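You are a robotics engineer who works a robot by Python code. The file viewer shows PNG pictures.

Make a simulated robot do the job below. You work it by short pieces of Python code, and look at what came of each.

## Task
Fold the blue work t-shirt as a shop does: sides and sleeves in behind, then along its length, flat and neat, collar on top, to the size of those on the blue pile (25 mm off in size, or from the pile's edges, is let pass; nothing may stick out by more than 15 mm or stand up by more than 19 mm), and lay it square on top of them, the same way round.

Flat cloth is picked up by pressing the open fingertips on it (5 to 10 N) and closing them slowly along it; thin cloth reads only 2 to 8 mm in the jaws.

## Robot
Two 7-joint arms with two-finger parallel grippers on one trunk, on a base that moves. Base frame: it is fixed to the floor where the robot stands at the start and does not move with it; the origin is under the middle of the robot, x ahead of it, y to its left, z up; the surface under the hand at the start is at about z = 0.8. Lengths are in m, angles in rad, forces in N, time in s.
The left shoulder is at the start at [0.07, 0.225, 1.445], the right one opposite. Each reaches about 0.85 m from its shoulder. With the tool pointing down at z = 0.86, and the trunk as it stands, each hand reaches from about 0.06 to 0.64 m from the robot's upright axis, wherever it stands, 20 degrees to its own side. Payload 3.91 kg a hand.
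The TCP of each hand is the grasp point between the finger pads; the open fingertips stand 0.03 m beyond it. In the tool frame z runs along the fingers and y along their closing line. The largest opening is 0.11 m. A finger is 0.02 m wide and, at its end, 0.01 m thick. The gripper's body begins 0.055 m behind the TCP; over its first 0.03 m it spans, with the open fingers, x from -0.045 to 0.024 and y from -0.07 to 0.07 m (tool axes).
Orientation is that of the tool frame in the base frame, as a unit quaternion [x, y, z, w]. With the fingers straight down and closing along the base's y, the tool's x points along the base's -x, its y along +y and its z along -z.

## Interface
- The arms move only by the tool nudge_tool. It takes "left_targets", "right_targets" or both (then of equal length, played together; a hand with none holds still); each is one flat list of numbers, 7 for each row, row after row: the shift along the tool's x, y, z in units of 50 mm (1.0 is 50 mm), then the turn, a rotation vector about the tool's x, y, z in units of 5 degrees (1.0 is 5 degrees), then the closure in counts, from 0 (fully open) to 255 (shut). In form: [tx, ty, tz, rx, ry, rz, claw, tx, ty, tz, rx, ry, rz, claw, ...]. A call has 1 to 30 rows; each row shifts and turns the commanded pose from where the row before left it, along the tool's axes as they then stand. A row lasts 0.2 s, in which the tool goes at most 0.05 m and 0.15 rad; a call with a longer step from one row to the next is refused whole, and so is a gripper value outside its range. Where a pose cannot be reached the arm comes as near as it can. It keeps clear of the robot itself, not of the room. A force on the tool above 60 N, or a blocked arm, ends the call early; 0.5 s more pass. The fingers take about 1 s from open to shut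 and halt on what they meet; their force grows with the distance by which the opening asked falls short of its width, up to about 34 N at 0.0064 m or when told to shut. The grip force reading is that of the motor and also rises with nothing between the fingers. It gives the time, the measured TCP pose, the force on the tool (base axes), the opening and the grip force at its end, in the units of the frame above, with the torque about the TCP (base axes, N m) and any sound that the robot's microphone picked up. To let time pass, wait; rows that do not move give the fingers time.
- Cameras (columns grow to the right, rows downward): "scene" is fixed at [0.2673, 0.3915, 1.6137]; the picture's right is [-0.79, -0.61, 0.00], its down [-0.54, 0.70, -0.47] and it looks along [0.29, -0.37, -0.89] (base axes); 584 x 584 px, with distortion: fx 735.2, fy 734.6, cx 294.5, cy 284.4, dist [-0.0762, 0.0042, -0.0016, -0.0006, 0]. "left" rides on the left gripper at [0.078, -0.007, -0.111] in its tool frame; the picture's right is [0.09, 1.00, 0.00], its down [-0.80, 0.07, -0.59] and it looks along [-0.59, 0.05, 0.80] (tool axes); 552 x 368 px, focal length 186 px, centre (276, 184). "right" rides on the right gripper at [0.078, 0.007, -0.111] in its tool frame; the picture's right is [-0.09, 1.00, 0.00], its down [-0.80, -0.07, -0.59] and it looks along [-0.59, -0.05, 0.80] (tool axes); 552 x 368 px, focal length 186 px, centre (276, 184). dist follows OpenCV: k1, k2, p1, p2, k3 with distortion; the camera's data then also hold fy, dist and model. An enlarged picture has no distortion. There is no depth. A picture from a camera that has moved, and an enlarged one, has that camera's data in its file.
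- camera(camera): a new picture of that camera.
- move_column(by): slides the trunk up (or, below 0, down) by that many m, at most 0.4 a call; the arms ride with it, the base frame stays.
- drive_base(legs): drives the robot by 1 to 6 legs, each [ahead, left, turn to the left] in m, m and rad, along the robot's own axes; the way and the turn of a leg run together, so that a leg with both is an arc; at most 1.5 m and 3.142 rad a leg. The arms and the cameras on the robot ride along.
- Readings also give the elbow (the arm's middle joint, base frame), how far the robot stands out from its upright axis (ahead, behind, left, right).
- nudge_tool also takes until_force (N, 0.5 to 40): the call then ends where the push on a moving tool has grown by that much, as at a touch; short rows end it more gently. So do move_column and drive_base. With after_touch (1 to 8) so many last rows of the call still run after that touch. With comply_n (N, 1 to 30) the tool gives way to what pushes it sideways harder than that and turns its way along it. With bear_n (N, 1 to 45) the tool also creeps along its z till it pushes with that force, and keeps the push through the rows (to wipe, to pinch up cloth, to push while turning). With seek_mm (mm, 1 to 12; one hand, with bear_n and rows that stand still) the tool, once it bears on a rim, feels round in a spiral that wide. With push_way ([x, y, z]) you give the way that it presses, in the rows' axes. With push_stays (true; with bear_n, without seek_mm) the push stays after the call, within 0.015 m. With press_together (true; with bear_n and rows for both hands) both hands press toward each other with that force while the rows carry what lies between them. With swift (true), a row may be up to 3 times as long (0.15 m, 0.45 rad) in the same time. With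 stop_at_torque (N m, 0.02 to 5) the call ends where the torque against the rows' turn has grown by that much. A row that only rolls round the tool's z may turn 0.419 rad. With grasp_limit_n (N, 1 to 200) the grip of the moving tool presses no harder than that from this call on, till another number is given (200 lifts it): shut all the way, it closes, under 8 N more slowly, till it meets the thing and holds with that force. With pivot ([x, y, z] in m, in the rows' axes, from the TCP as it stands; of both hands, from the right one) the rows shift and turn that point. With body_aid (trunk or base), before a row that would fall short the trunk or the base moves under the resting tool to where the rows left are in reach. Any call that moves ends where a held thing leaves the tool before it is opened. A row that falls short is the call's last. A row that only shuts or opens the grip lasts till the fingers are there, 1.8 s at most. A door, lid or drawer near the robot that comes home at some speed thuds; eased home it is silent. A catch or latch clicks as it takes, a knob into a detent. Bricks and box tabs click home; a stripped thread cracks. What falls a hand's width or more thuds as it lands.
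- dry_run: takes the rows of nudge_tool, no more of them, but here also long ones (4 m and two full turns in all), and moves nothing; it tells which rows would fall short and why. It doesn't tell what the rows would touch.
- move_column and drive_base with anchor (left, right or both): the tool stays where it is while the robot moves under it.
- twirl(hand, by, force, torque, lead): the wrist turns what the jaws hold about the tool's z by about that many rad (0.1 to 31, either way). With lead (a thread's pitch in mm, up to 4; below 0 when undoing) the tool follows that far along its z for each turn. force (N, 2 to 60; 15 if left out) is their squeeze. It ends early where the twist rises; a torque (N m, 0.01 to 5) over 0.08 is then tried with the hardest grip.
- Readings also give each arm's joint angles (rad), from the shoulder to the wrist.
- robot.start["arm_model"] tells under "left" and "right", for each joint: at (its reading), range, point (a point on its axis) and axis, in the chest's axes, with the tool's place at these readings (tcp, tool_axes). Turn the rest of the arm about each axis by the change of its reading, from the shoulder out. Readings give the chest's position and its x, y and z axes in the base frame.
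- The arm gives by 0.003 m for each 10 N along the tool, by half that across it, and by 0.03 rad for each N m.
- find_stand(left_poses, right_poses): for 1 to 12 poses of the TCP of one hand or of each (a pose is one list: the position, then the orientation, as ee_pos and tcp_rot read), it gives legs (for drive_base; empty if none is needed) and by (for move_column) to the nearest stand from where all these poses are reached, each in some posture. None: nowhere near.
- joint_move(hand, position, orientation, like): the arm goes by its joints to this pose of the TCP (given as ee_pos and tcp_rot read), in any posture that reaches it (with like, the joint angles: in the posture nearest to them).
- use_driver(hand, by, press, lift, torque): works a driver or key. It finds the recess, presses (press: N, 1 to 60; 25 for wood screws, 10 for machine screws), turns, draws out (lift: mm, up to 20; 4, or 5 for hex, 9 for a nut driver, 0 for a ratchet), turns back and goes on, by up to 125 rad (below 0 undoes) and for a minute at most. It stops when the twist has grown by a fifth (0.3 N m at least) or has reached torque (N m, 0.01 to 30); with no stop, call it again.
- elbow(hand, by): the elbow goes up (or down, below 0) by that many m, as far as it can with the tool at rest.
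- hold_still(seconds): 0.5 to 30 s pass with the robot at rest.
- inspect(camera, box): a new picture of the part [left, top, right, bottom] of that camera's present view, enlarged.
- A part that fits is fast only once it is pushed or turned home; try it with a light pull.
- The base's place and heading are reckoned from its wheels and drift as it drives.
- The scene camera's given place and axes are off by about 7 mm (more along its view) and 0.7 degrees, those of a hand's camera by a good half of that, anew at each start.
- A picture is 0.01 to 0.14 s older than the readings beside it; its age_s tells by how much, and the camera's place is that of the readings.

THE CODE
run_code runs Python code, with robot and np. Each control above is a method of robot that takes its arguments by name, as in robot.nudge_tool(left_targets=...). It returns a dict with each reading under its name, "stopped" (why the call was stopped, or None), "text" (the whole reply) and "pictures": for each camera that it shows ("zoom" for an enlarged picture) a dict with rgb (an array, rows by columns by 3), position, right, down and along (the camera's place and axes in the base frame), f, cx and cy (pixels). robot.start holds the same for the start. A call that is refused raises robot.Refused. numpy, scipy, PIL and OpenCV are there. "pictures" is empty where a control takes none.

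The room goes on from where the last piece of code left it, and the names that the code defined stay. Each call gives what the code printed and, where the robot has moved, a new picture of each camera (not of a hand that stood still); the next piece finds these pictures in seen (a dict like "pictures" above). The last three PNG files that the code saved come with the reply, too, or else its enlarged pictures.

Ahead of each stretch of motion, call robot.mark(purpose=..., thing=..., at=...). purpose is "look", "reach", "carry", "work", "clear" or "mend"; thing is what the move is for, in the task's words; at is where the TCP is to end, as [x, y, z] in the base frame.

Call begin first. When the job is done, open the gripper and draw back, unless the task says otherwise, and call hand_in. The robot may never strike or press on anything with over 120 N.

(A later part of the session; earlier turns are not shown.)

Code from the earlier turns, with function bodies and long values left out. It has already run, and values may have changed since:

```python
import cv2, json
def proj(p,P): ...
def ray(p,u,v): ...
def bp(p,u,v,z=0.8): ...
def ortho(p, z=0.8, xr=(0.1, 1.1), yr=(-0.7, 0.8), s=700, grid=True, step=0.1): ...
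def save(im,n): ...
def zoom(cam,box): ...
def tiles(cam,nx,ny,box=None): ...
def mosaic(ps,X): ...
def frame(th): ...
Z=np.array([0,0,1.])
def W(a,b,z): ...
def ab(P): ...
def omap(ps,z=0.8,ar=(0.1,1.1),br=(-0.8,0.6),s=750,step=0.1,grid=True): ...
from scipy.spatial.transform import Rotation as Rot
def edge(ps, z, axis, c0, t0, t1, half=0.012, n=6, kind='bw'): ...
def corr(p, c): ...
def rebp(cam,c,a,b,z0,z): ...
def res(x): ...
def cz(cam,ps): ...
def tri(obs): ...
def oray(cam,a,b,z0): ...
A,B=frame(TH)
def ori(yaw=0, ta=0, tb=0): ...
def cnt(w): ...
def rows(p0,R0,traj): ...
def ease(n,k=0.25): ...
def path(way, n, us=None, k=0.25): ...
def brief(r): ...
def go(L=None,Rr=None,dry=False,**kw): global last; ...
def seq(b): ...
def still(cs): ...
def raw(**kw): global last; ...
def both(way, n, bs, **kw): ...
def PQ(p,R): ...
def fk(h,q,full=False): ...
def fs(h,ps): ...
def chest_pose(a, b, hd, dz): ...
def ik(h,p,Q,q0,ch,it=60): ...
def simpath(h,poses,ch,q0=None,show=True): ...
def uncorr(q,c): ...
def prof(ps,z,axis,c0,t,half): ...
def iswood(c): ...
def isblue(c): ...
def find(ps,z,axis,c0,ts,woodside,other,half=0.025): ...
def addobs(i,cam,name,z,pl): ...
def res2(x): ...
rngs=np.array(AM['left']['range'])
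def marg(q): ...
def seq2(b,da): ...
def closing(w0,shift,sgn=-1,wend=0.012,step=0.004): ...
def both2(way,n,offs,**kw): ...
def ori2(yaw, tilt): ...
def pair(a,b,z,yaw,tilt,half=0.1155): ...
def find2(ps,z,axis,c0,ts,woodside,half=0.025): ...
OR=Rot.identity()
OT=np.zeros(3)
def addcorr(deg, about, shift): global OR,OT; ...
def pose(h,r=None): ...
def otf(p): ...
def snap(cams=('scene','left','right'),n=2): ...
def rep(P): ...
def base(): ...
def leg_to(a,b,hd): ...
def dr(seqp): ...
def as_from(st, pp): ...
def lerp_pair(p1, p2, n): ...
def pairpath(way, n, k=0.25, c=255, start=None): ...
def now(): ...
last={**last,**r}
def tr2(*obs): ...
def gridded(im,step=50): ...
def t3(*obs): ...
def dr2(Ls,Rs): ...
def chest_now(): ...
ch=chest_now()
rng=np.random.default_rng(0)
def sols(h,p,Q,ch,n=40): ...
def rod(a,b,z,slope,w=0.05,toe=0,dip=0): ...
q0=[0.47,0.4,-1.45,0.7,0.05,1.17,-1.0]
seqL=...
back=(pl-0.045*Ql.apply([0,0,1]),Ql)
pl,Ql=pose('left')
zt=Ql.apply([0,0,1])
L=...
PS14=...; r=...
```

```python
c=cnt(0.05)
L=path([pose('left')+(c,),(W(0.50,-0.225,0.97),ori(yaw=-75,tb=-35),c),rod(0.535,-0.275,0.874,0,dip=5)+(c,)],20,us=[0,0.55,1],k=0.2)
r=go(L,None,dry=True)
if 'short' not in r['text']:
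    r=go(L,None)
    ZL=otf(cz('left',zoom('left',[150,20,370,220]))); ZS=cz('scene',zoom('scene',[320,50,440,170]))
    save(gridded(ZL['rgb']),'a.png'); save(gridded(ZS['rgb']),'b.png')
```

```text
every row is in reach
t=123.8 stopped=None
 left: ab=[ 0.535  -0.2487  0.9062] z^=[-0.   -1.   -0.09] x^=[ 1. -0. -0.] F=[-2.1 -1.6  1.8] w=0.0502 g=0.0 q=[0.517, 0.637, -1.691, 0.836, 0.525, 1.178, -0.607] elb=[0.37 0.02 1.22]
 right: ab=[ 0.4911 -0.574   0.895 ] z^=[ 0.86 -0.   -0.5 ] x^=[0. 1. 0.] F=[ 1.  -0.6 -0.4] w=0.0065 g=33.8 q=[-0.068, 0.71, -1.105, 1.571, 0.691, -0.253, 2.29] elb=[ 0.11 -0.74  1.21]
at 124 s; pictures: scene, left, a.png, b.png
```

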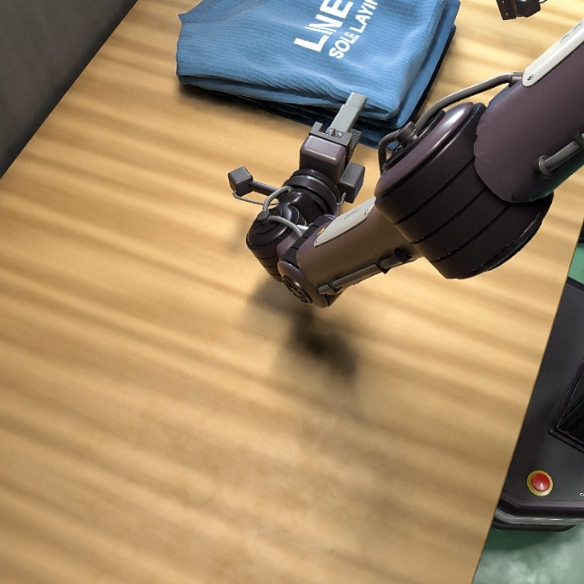

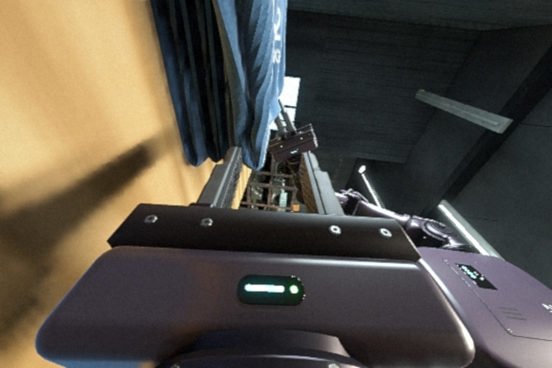

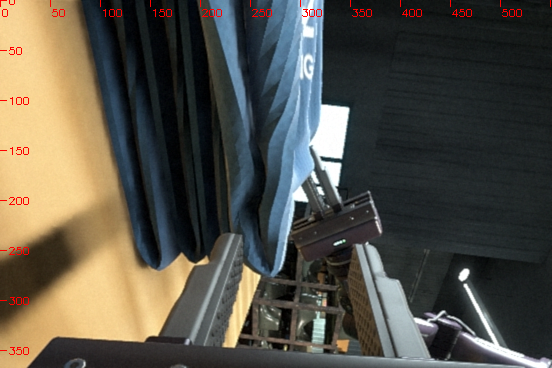

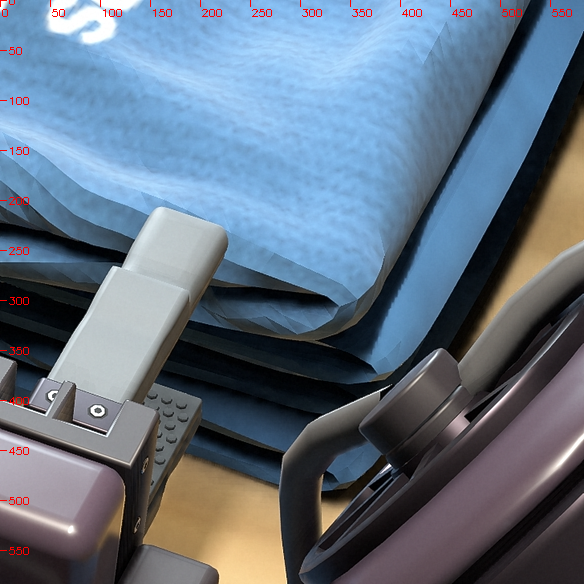

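```python
def vmap(ps,b,ar=(0.46,0.72),zr=(0.79,0.92),s=4000,step=0.02):
    if isinstance(ps,dict): ps=[ps]
    Wd=int((ar[1]-ar[0])*s); H=int((zr[1]-zr[0])*s)
    z,a=np.meshgrid(zr[1]-(np.arange(H)+.5)/s,ar[1]-(np.arange(Wd)+.5)/s,indexing='ij')
    im=mosaic(ps,a[...,None]*A+b*B+z[...,None]*Z); im=(255*(im/255.)**0.7).astype(np.uint8); ov=im.copy()
    for x in np.arange(np.ceil(zr[0]/step-1e-6)*step,zr[1],step):
        r=int((zr[1]-x)*s); cv2.line(ov,(0,r),(Wd,r),(255,0,0),1)
        for q in(im,ov): cv2.putText(q,f'{x:.2f}',(2,r-2),0,0.4,(255,255,0),1)
    for x in np.arange(np.ceil(ar[0]/step-1e-6)*step,ar[1],step):
        r=int((ar[1]-x)*s); cv2.line(ov,(r,0),(r,H),(255,0,0),1)
        for q in(im,ov): cv2.putText(q,f'{x:.2f}',(r+2,12),0,0.4,(255,255,0),1)
    return cv2.addWeighted(im,0.65,ov,0.35,0)
ZLa=otf(cz('left',zoom('left',[170,70,310,180]))); ZLb=otf(cz('left',zoom('left',[140,0,310,90])))
save(np.vstack([vmap([ZLa,ZLb],-0.315,s=3500,zr=(0.81,0.91)),vmap(PS14,-0.315,s=3500,zr=(0.81,0.91))]),'a.png'); print(ab(ZLa['position']))
```

```text
[ 0.61467712 -0.13518817  0.91444722]
at 124 s; pictures: a.png
```

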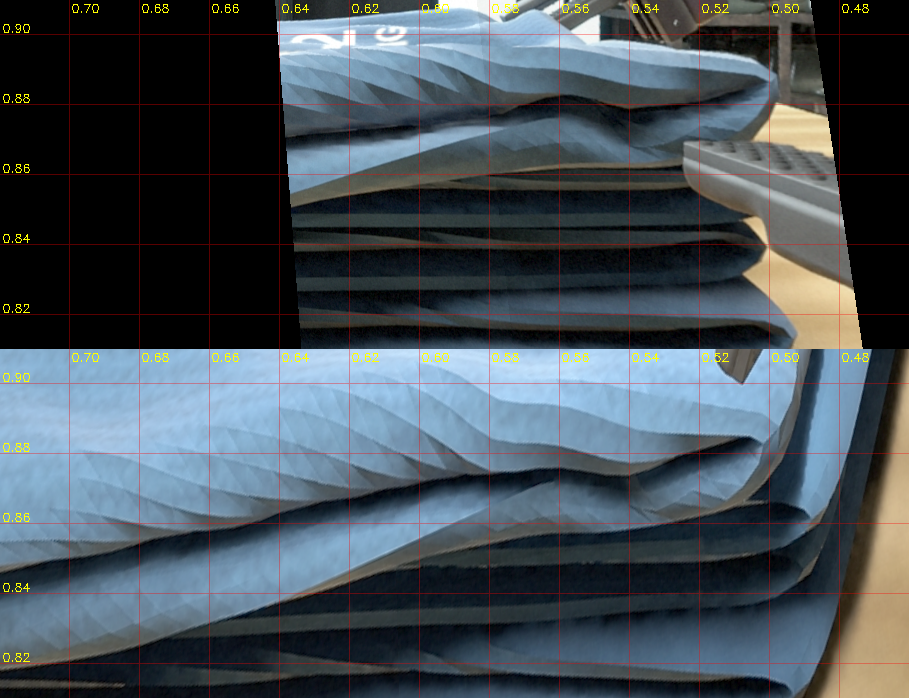

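```python
L=path([pose('left')+(c,),rod(0.527,-0.30,0.874,0,dip=5)+(c,),rod(0.527,-0.335,0.875,0,dip=5)+(c,)],9)
r=go(L,None)
ZL=otf(cz('left',zoom('left',[130,50,330,220]))); ZS=cz('scene',zoom('scene',[320,40,440,160]))
save(np.hstack([cv2.resize(ZL['rgb'],(876,584)),ZS['rgb']]),'a.png')
```

```text
t=125.9 stopped=None
 left: ab=[ 0.5271 -0.3081  0.9076] z^=[ 0.   -1.   -0.09] x^=[ 1.  0. -0.] F=[-1.9 -0.3  2. ] w=0.0502 g=0.1 q=[0.552, 0.583, -1.749, 0.918, 0.506, 1.033, -0.637] elb=[0.38 0.01 1.22]
 right: ab=[ 0.4911 -0.5743  0.8949] z^=[ 0.86 -0.   -0.5 ] x^=[0. 1. 0.] F=[ 0.4 -0.5 -0.8] w=0.0065 g=34.0 q=[-0.068, 0.71, -1.105, 1.571, 0.691, -0.253, 2.29] elb=[ 0.11 -0.74  1.21]
at 126 s; pictures: scene, left, a.png
```

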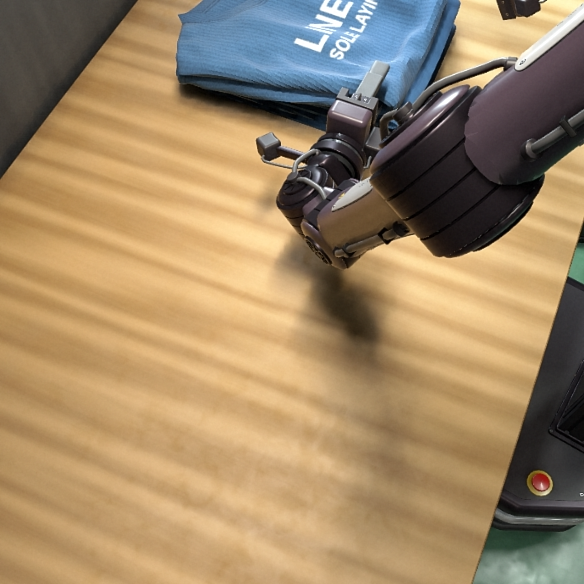

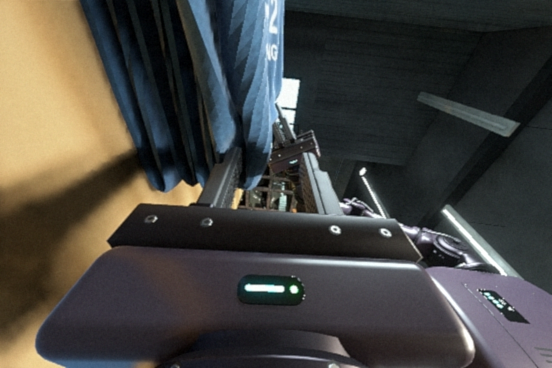

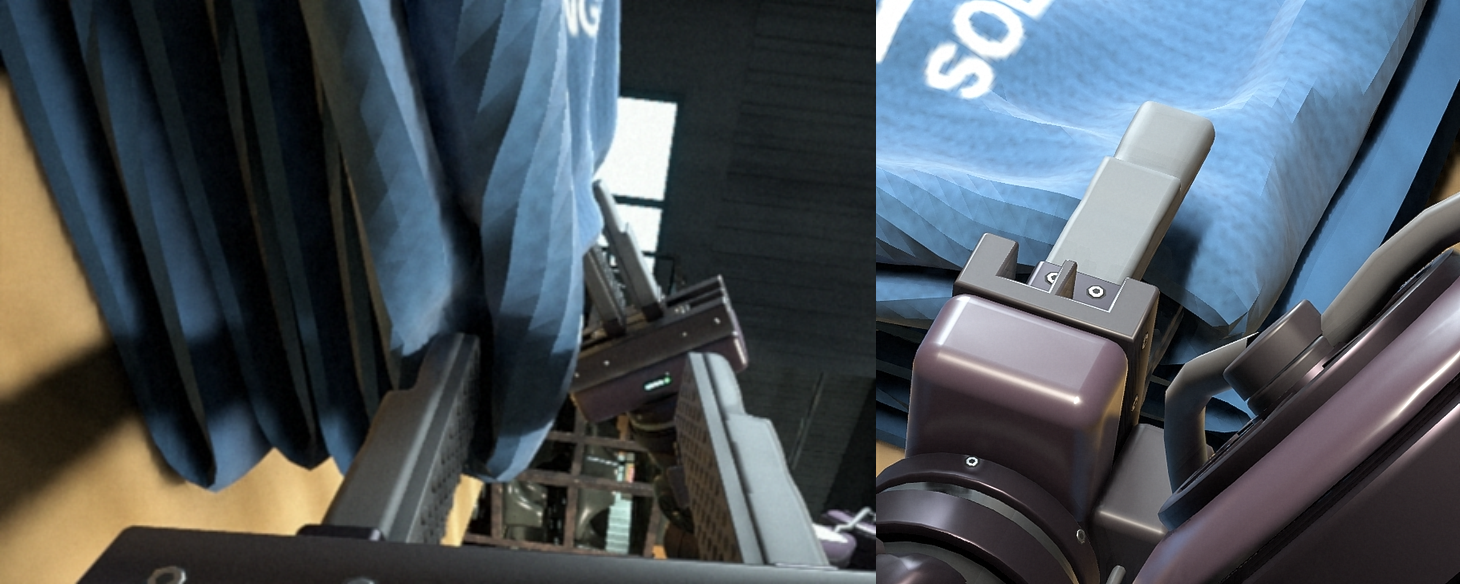

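```python
L=path([pose('left')+(c,),rod(0.527,-0.334,0.889,0,dip=4)+(c,)],5)
r=go(L,None)
ZL=otf(cz('left',zoom('left',[130,50,330,220]))); ZS=cz('scene',zoom('scene',[320,40,440,160]))
save(np.hstack([cv2.resize((255*(ZL['rgb']/255.)**0.7).astype('u1'),(876,584)),ZS['rgb']]),'a.png')
```

```text
t=128.0 stopped=None
 left: ab=[ 0.5273 -0.306   0.9209] z^=[-0.   -1.   -0.07] x^=[ 1. -0. -0.] F=[-2.7 -1.5 -0.7] w=0.0502 g=0.0 q=[0.564, 0.616, -1.749, 0.969, 0.511, 1.038, -0.632] elb=[0.38 0.02 1.23]
 right: ab=[ 0.4909 -0.5742  0.895 ] z^=[ 0.86 -0.   -0.5 ] x^=[0. 1. 0.] F=[ 0.4  0.3 -1. ] w=0.0065 g=34.0 q=[-0.068, 0.71, -1.105, 1.571, 0.691, -0.253, 2.29] elb=[ 0.11 -0.74  1.21]
at 128 s; pictures: scene, left, a.png
```

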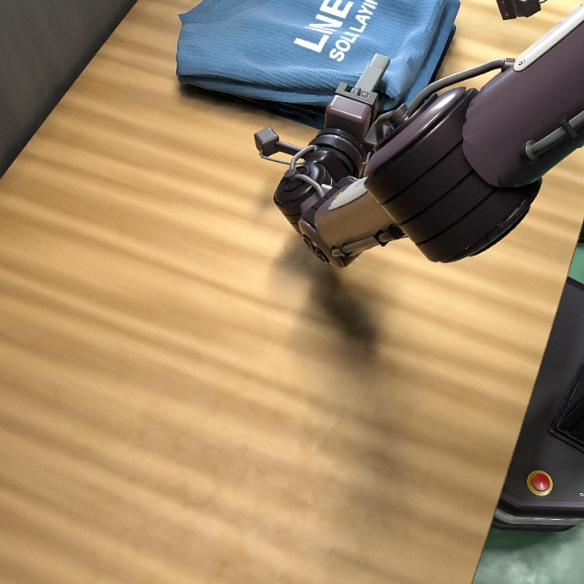

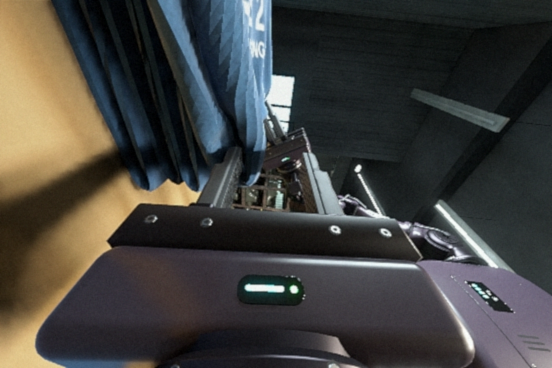

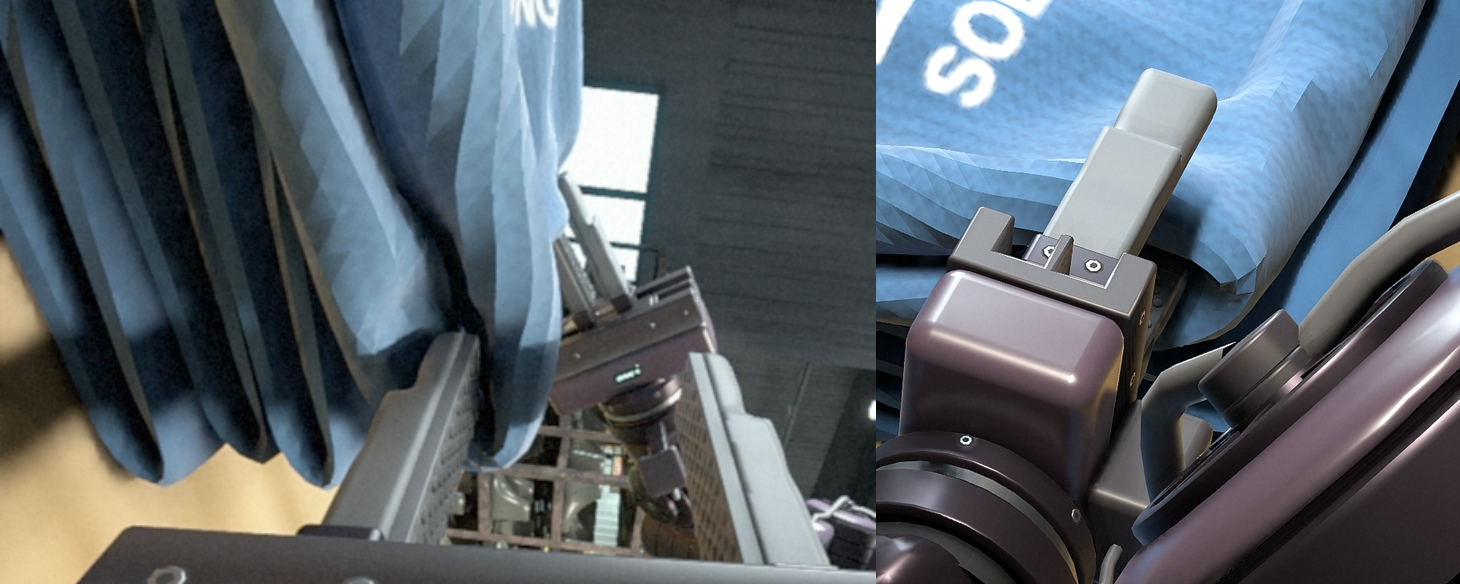

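```python
L=path([pose('left')+(c,),rod(0.53,-0.331,0.915,0,dip=0)+(c,)],6)
r=go(L,None)
ZL=otf(cz('left',zoom('left',[130,50,330,220]))); ZS=cz('scene',zoom('scene',[320,30,440,150]))
save(np.hstack([cv2.resize((255*(ZL['rgb']/255.)**0.7).astype('u1'),(876,584)),ZS['rgb']]),'a.png')
```

```text
t=130.0 stopped=None
 left: ab=[ 0.5299 -0.3005  0.9455] z^=[-0. -1. -0.] x^=[ 1. -0.  0.] F=[-0.7 -2.  -0.2] w=0.0502 g=0.1 q=[0.559, 0.663, -1.712, 1.031, 0.534, 1.073, -0.611] elb=[0.38 0.03 1.23]
 right: ab=[ 0.4911 -0.5741  0.895 ] z^=[ 0.86 -0.   -0.5 ] x^=[0. 1. 0.] F=[ 0.4  0.7 -1.3] w=0.0065 g=33.9 q=[-0.068, 0.71, -1.105, 1.571, 0.691, -0.253, 2.29] elb=[ 0.11 -0.74  1.21]
at 130 s; pictures: scene, left, a.png
```

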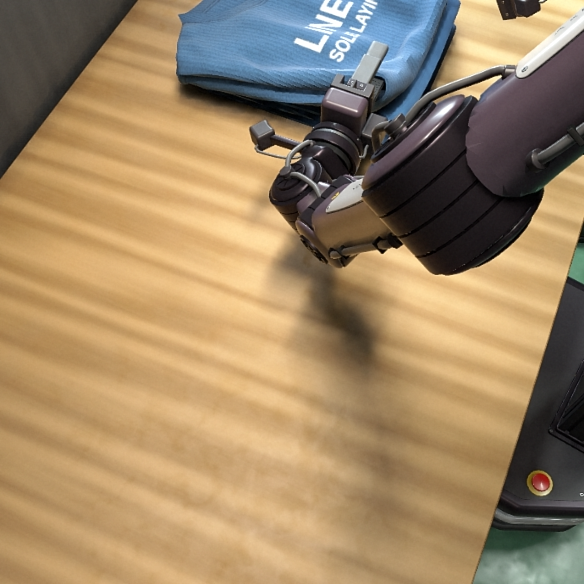

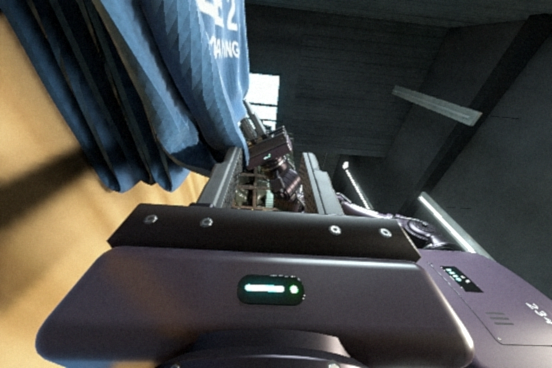

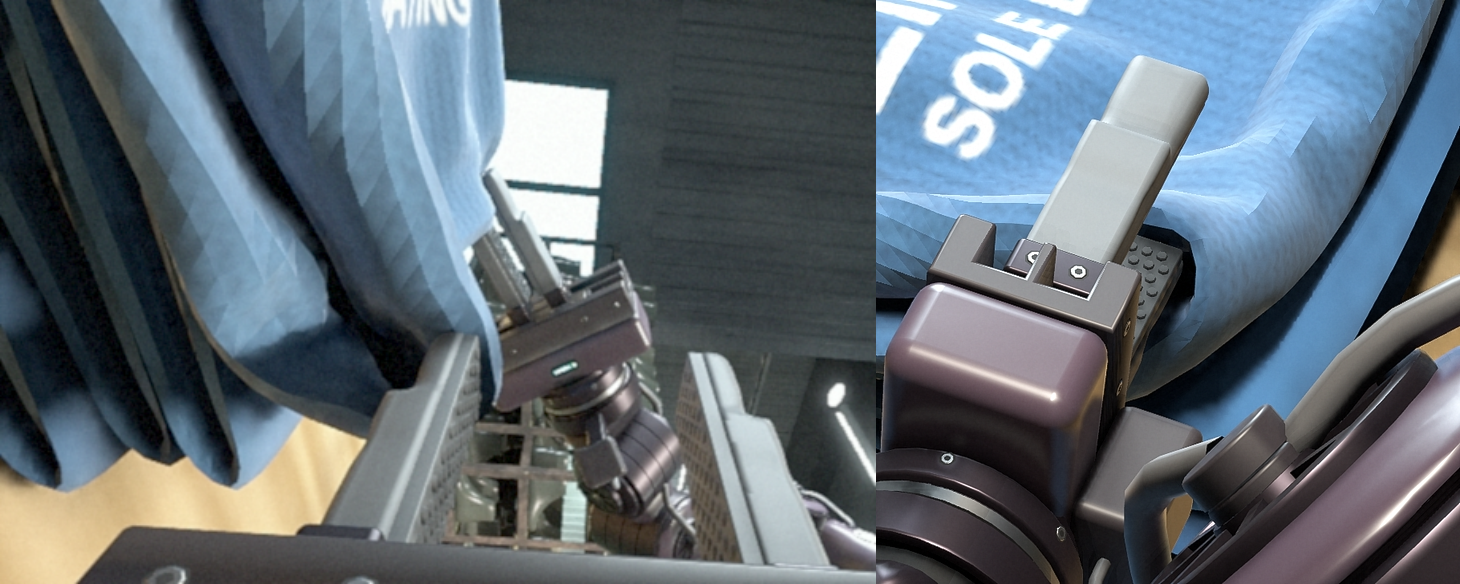

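```python
L=path([pose('left')+(c,),rod(0.53,-0.337,0.895,0,dip=2)+(c,),rod(0.53,-0.348,0.886,0,dip=3)+(c,),rod(0.53,-0.368,0.882,0,dip=3)+(c,)],9)
r=go(L,None)
ZL=otf(cz('left',zoom('left',[130,50,330,220]))); ZS=cz('scene',zoom('scene',[320,30,440,150]))
save(np.hstack([cv2.resize((255*(ZL['rgb']/255.)**0.7).astype('u1'),(876,584)),ZS['rgb']]),'a.png')
```

```text
t=132.2 stopped=None
 left: ab=[ 0.5299 -0.3398  0.9136] z^=[ 0.   -1.   -0.05] x^=[1. 0. 0.] F=[-0.9  1.4  2.7] w=0.0498 g=0.0 q=[0.548, 0.52, -1.719, 0.894, 0.49, 1.028, -0.646] elb=[ 0.38 -0.01  1.21]
 right: ab=[ 0.491  -0.5743  0.8949] z^=[ 0.86 -0.   -0.5 ] x^=[0. 1. 0.] F=[ 0.3  0.5 -1.4] w=0.0065 g=33.7 q=[-0.068, 0.71, -1.105, 1.571, 0.691, -0.253, 2.29] elb=[ 0.11 -0.74  1.21]
at 132 s; pictures: scene, left, a.png
```

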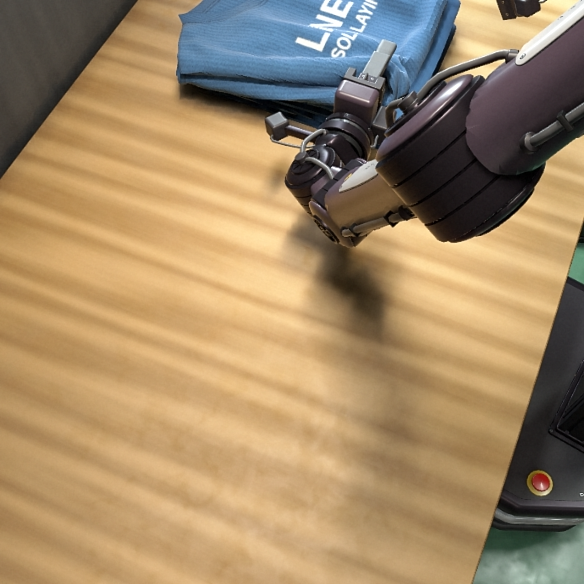

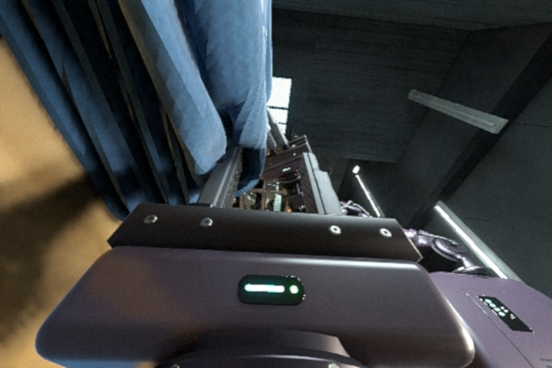

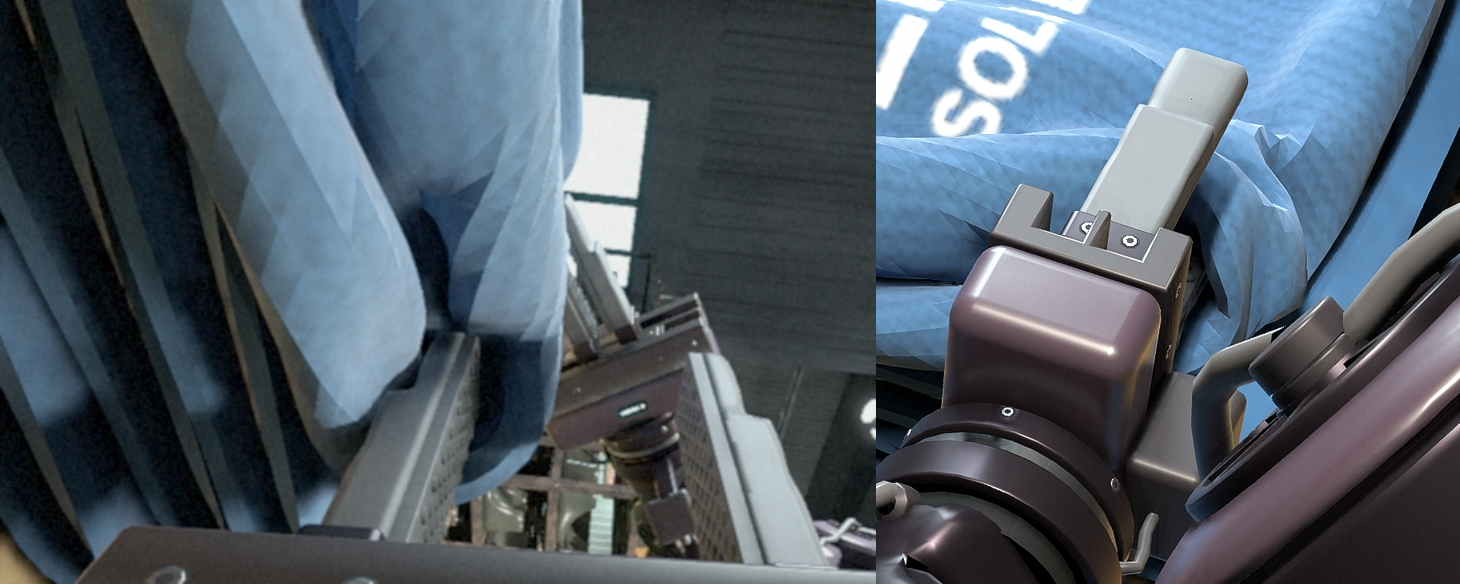

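```python
L=path([pose('left')+(c,),rod(0.53,-0.33,0.884,0,dip=3)+(c,),rod(0.53,-0.30,0.880,0,dip=4)+(c,),rod(0.535,-0.268,0.878,0,dip=5)+(c,)],11)
r=go(L,None)
PS15=cz('scene',[zoom('scene',[160,0,320,160]),zoom('scene',[310,0,470,160])])
save(np.hstack([p['rgb'] for p in PS15]),'a.png')
```

```text
t=134.8 stopped=None
 left: ab=[ 0.5348 -0.2404  0.9101] z^=[ 0.   -1.   -0.09] x^=[ 1.  0. -0.] F=[-1.6 -2.6  0.8] w=0.0502 g=0.0 q=[0.515, 0.67, -1.679, 0.871, 0.503, 1.176, -0.627] elb=[0.37 0.03 1.23]
 right: ab=[ 0.491 -0.574  0.895] z^=[ 0.86 -0.   -0.5 ] x^=[0. 1. 0.] F=[ 0.2 -0.  -1.1] w=0.0065 g=34.2 q=[-0.068, 0.71, -1.105, 1.571, 0.691, -0.253, 2.29] elb=[ 0.11 -0.74  1.21]
at 135 s; pictures: scene, left, a.png
```

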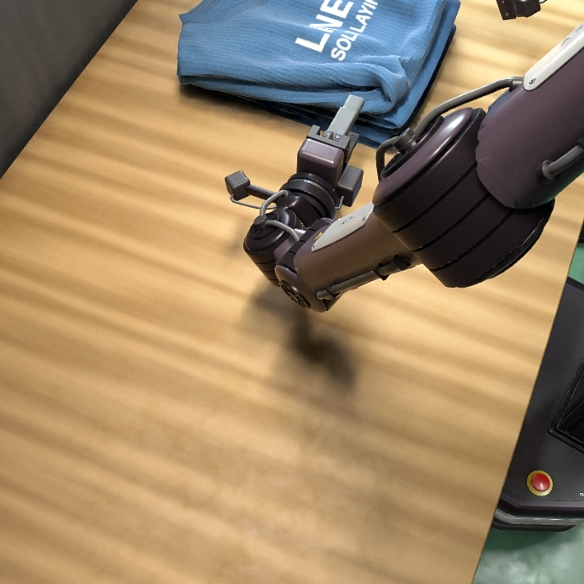

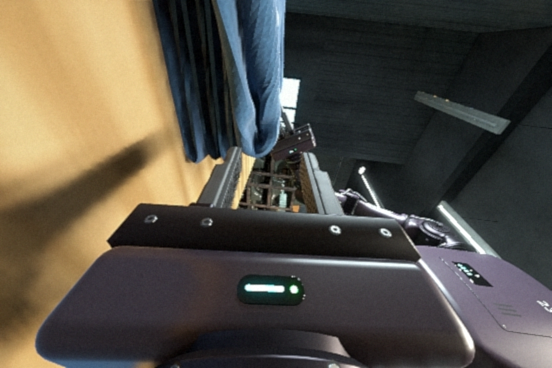

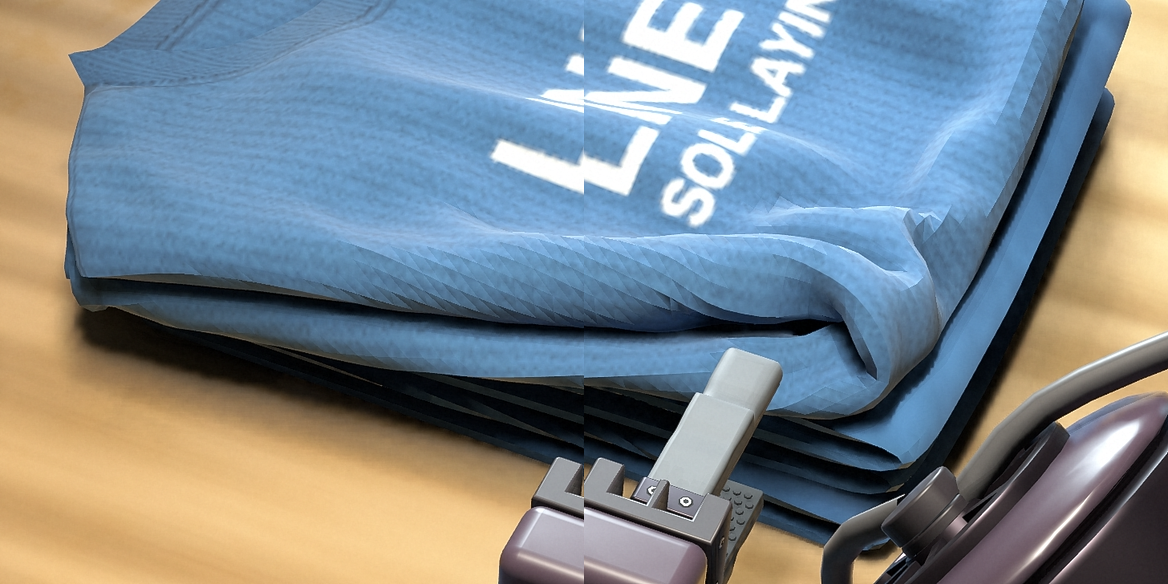

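```python
ZLa=otf(cz('left',zoom('left',[180,60,320,180]))); ZLb=otf(cz('left',zoom('left',[140,0,310,90])))
save(np.vstack([vmap([ZLa,ZLb],-0.32,s=3500,ar=(0.46,0.66),zr=(0.83,0.93)),vmap(PS15,-0.32,s=3500,ar=(0.46,0.66),zr=(0.83,0.93))]),'a.png')
save(omap(PS15,z=0.885,ar=(0.46,0.66),br=(-0.48,-0.27),s=2500,step=0.02),'b.png')
```

```text
at 137 s; pictures: a.png, b.png
```

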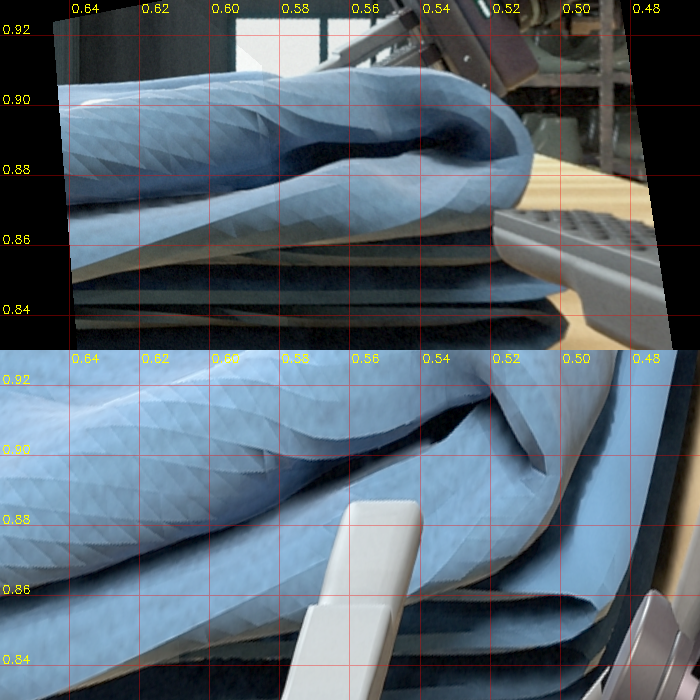

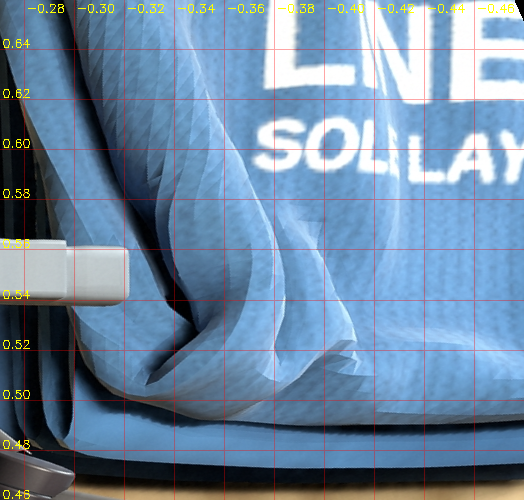

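```python
robot.mark(purpose='mend',thing='blue work t-shirt: take it by the length fold again',at=rep(W(0.515,-0.385,0.912)))
c=cnt(0.06)
L=path([pose('left')+(cnt(0.05),),(W(0.48,-0.225,0.955),ori(yaw=-70,tb=-35),c),(W(0.44,-0.30,0.96),ori(yaw=-10,ta=25),c),(W(0.455,-0.385,0.915),ori(ta=65),c)],30,us=[0,0.33,0.68,1],k=0.15)
pr,Qr=pose('right'); Rr=path([(pr,Qr,255),(W(0.494,-0.574,0.92),ori(ta=62),255)],30)
r=go(L,Rr,dry=True)
if 'short' not in r['text']:
    r=go(L,Rr)
    save(np.hstack([zoom('left',[150,50,390,220])['rgb'],zoom('right',[150,0,380,200])['rgb']]),'a.png')
```

```text
every row is in reach
t=144.4 stopped=None
 left: ab=[ 0.4546 -0.3844  0.915 ] z^=[ 0.91 -0.   -0.42] x^=[0.   1.   0.01] F=[-2.4 -1.4 -0.7] w=0.06 g=0.1 q=[0.895, -0.026, -2.403, 1.44, -0.234, -1.731, 1.143] elb=[ 0.44 -0.17  1.25]
 right: ab=[ 0.4934 -0.5753  0.9183] z^=[ 0.88  0.   -0.47] x^=[-0.  1. -0.] F=[0.8 1.5 0.1] w=0.0065 g=34.1 q=[-0.084, 0.742, -1.094, 1.641, 0.724, -0.248, 2.255] elb=[ 0.1  -0.75  1.21]
at 144 s; pictures: scene, right, left, a.png
```

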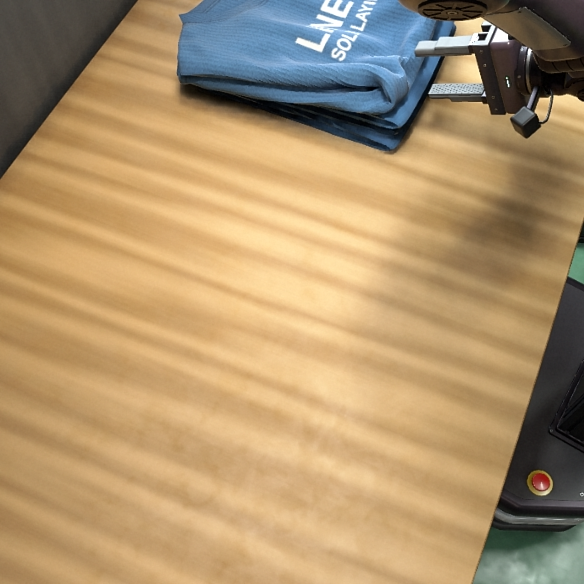

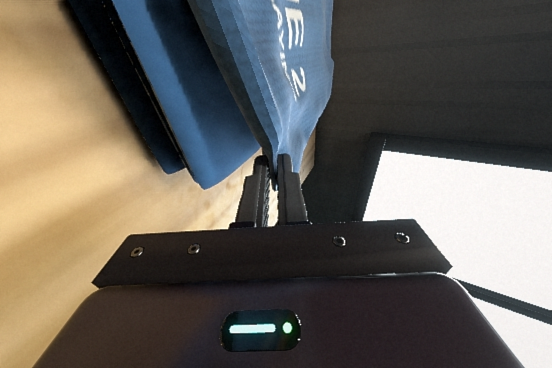

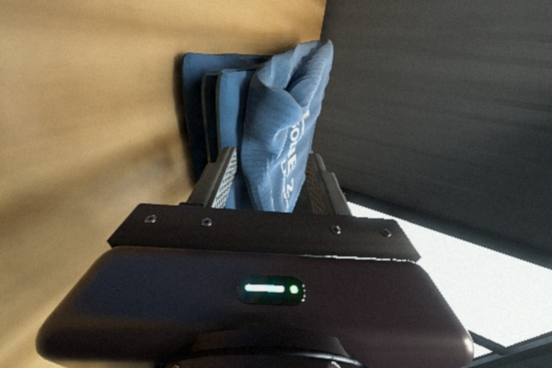

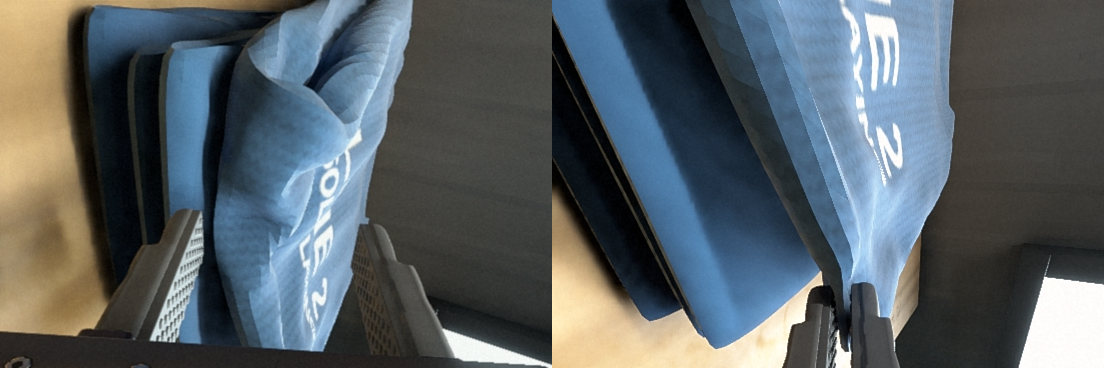

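```python
def front(a,b,z,tilt,w):
    Q=ori(ta=tilt); return W(a,b,z)-Q.apply([0,-w/2,0.03]),Q
L=path([pose('left')+(c,),front(0.485,-0.385,0.8675,72,0.06)+(c,),front(0.527,-0.385,0.8675,72,0.06)+(c,)],9)
r=go(L,None,dry=True)
if 'short' not in r['text']:
    r=go(L,None,until_force=8)
    save(np.hstack([cv2.resize(zoom('left',[150,50,390,220])['rgb'],(876,584)),zoom('scene',[330,10,470,150])['rgb']]),'a.png')
```

```text
every row is in reach
t=149.3 stopped=stopped in row 7 (left hand): the force on the tool changed by as much as was asked; the commanded pose now lies on the row's line, as far along as the tool got
 left: ab=[ 0.4895 -0.3856  0.9049] z^=[ 0.95 -0.   -0.31] x^=[ 0.    1.   -0.01] F=[ 2.  -1.2  4.2] w=0.0597 g=0.1 q=[0.89, -0.096, -2.487, 1.276, -0.206, -1.717, 1.192] elb=[ 0.43 -0.19  1.25]
 right: ab=[ 0.4938 -0.5751  0.9192] z^=[ 0.88  0.   -0.47] x^=[-0.  1. -0.] F=[ 0.3  0.8 -0.6] w=0.0065 g=34.0 q=[-0.084, 0.744, -1.094, 1.644, 0.724, -0.251, 2.253] elb=[ 0.1  -0.75  1.21]
at 149 s; pictures: scene, left, a.png
```

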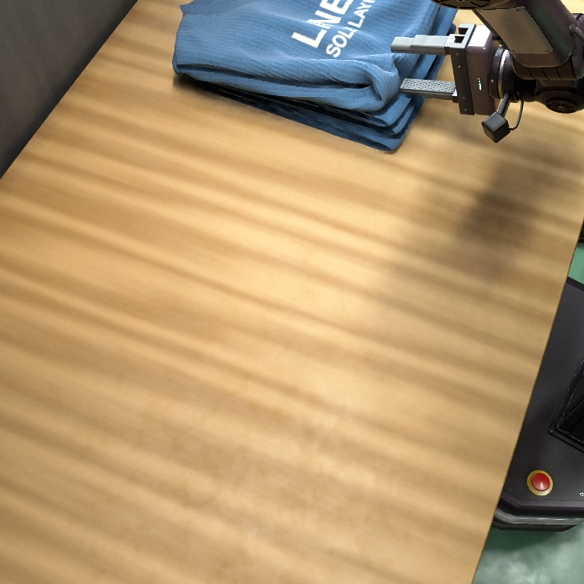

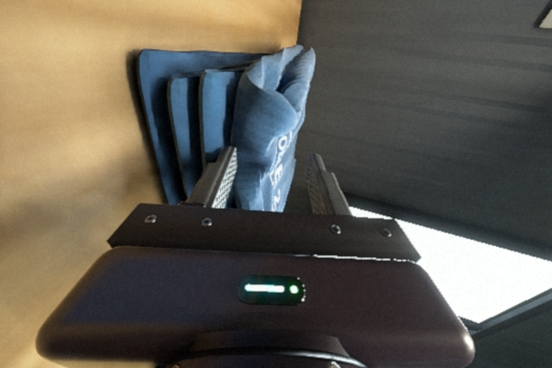

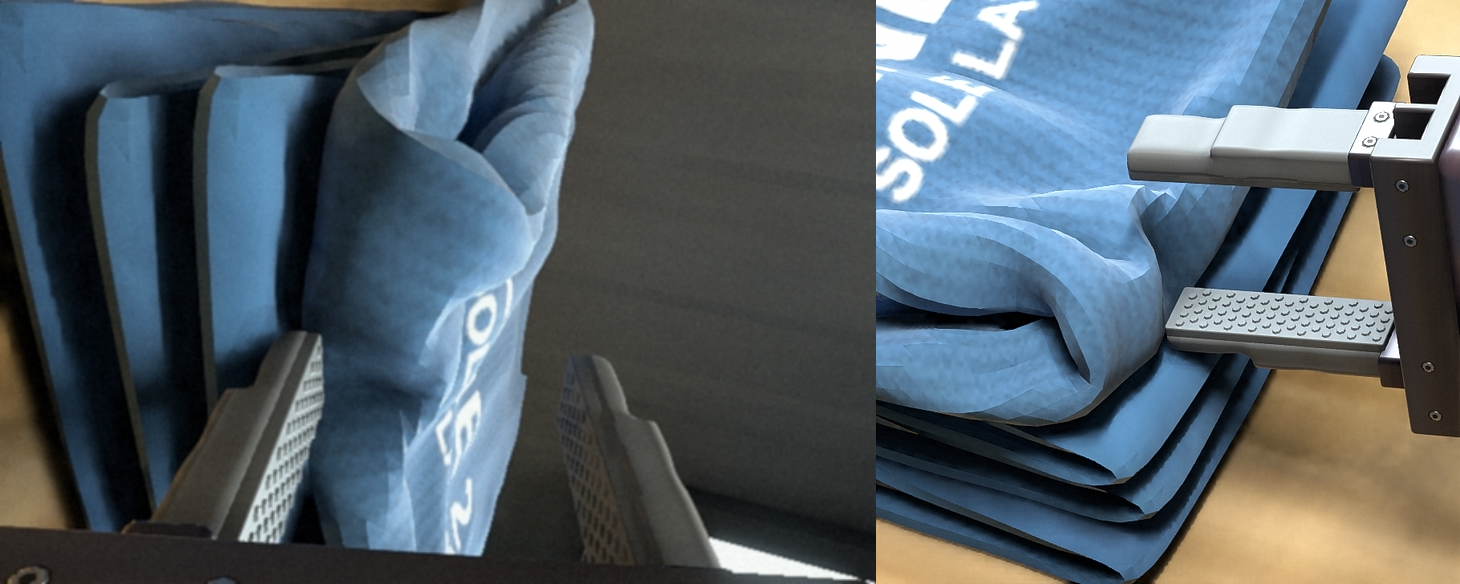

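```python
L=path([pose('left')+(c,),front(0.507,-0.388,0.870,55,0.06)+(c,),front(0.508,-0.388,0.869,35,0.06)+(c,)],8)
ws=[0.054,0.048,0.042,0.036,0.030,0.024,0.018]
L+=[front(0.508+0.001*i,-0.388,0.869+0.0003*i,35,w)+(cnt(w),) for i,w in enumerate(ws,1)]
L+=[front(0.516,-0.388,0.871,35,0.009)+(255,)]*4
r=go(L,None,dry=True)
if 'short' not in r['text']:
    r=go(L,None)
    save(np.hstack([cv2.resize(zoom('left',[170,60,370,220])['rgb'],(876,584)),zoom('scene',[330,10,470,150])['rgb']]),'a.png')
```

```text
every row is in reach
t=153.1 stopped=None
 left: ab=[ 0.5018 -0.3876  0.8993] z^=[ 0.58  0.   -0.82] x^=[-0.  1.  0.] F=[ 4.1 -2.5  6.3] w=0.0053 g=31.4 q=[0.831, 0.283, -1.88, 1.527, -0.482, -1.244, 0.878] elb=[ 0.44 -0.09  1.24]
 right: ab=[ 0.4936 -0.5751  0.9192] z^=[ 0.88  0.   -0.47] x^=[-0.  1. -0.] F=[ 0.2  0.5 -1.4] w=0.0065 g=33.9 q=[-0.086, 0.744, -1.094, 1.644, 0.724, -0.25, 2.253] elb=[ 0.1  -0.75  1.21]
at 153 s; pictures: scene, left, a.png
```

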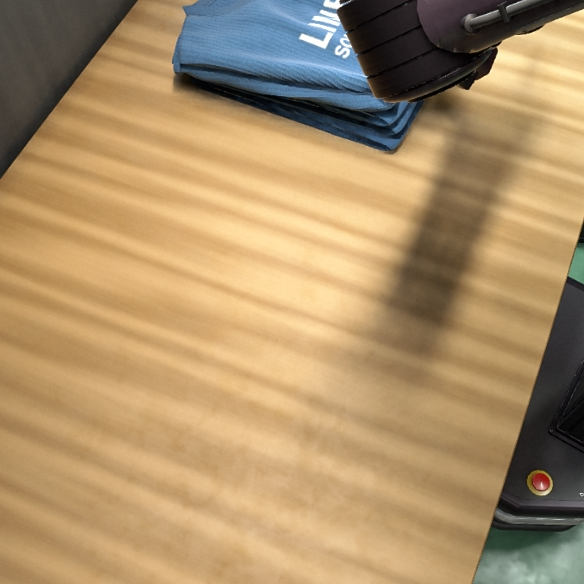

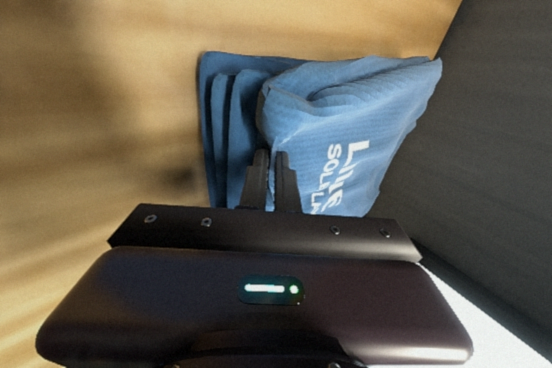

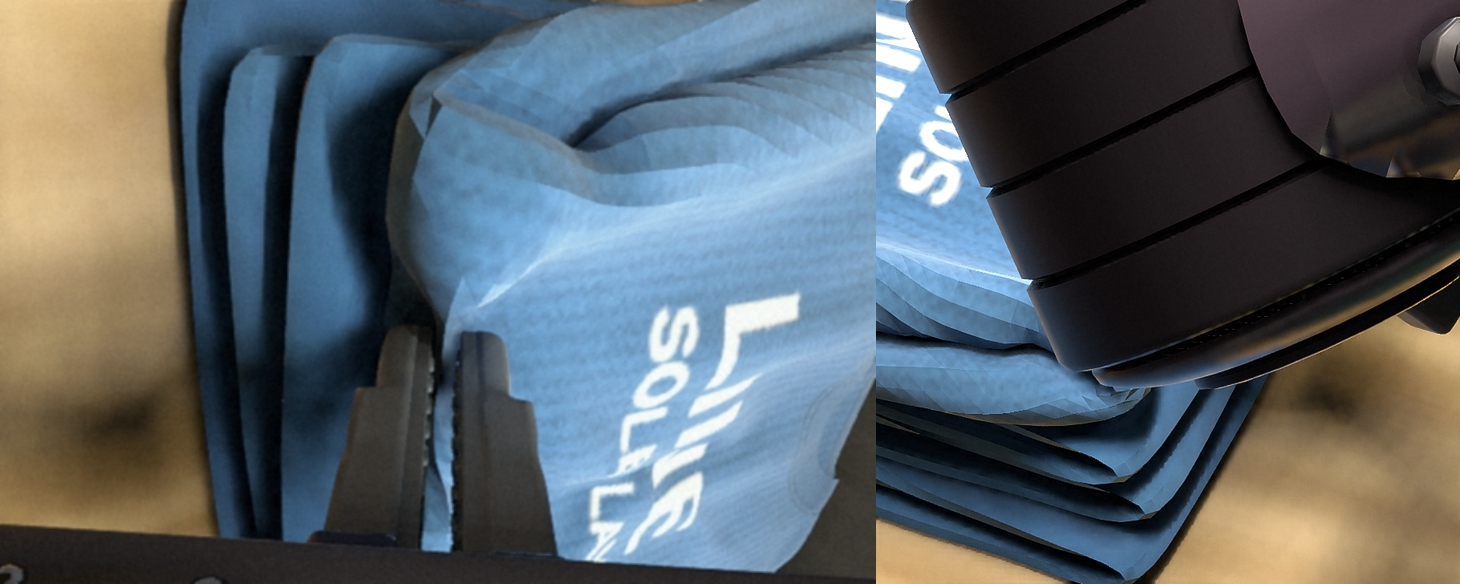

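```python
robot.mark(purpose='mend',thing='blue work t-shirt: lift off the pile to fold the length again',at=rep(W(0.69,-0.57,1.245)))
HALF=0.0945
def pairpath2(way,n,k=0.25,c=255,blend=5):
    # like pairpath, but blends from the hands' present poses
    st=list(now()); L,R=pairpath(way,n,k=k,c=c,start=st); p0=pair(*st,half=HALF); out=[]
    for h,T,(ps,Qs) in zip(('left','right'),(L,R),p0):
        p,Q=pose(h); dp=p-ps; dq=(Q*Qs.inv()).as_rotvec()
        out.append([(pp+dp*max(0,1-(i+1)/blend),Rot.from_rotvec(dq*max(0,1-(i+1)/blend))*QQ,cc) for i,(pp,QQ,cc) in enumerate(T)])
    return out
L,Rr=pairpath2([(0.53,-0.481,0.97,0,45),(0.62,-0.481,1.10,0,45),(0.69,-0.475,1.245,0,45)],20,blend=7)
r=go(L,Rr,dry=True)
if 'short' not in r['text']:
    r=go(L,Rr)
    save(np.hstack([cv2.resize(zoom('left',[60,20,330,220])['rgb'],(876,584)),zoom('scene',[180,0,360,160])['rgb']]),'a.png')
```

```text
every row is in reach
t=158.8 stopped=None
 left: ab=[ 0.6908 -0.3811  1.244 ] z^=[ 0.7  -0.   -0.71] x^=[ 0.  1. -0.] F=[ 0.8 -0.9  0.6] w=0.0046 g=29.6 q=[0.599, 0.18, -0.644, 1.859, -0.471, -1.682, -0.323] elb=[ 0.41 -0.11  1.21]
 right: ab=[ 0.6897 -0.5689  1.2445] z^=[ 0.71 -0.   -0.7 ] x^=[0. 1. 0.] F=[ 0.7  1.1 -1.2] w=0.0065 g=34.1 q=[0.433, -0.014, 0.024, 1.871, -1.093, -1.454, 2.524] elb=[ 0.29 -0.58  1.18]
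at 159 s; pictures: scene, right, left, a.png
```

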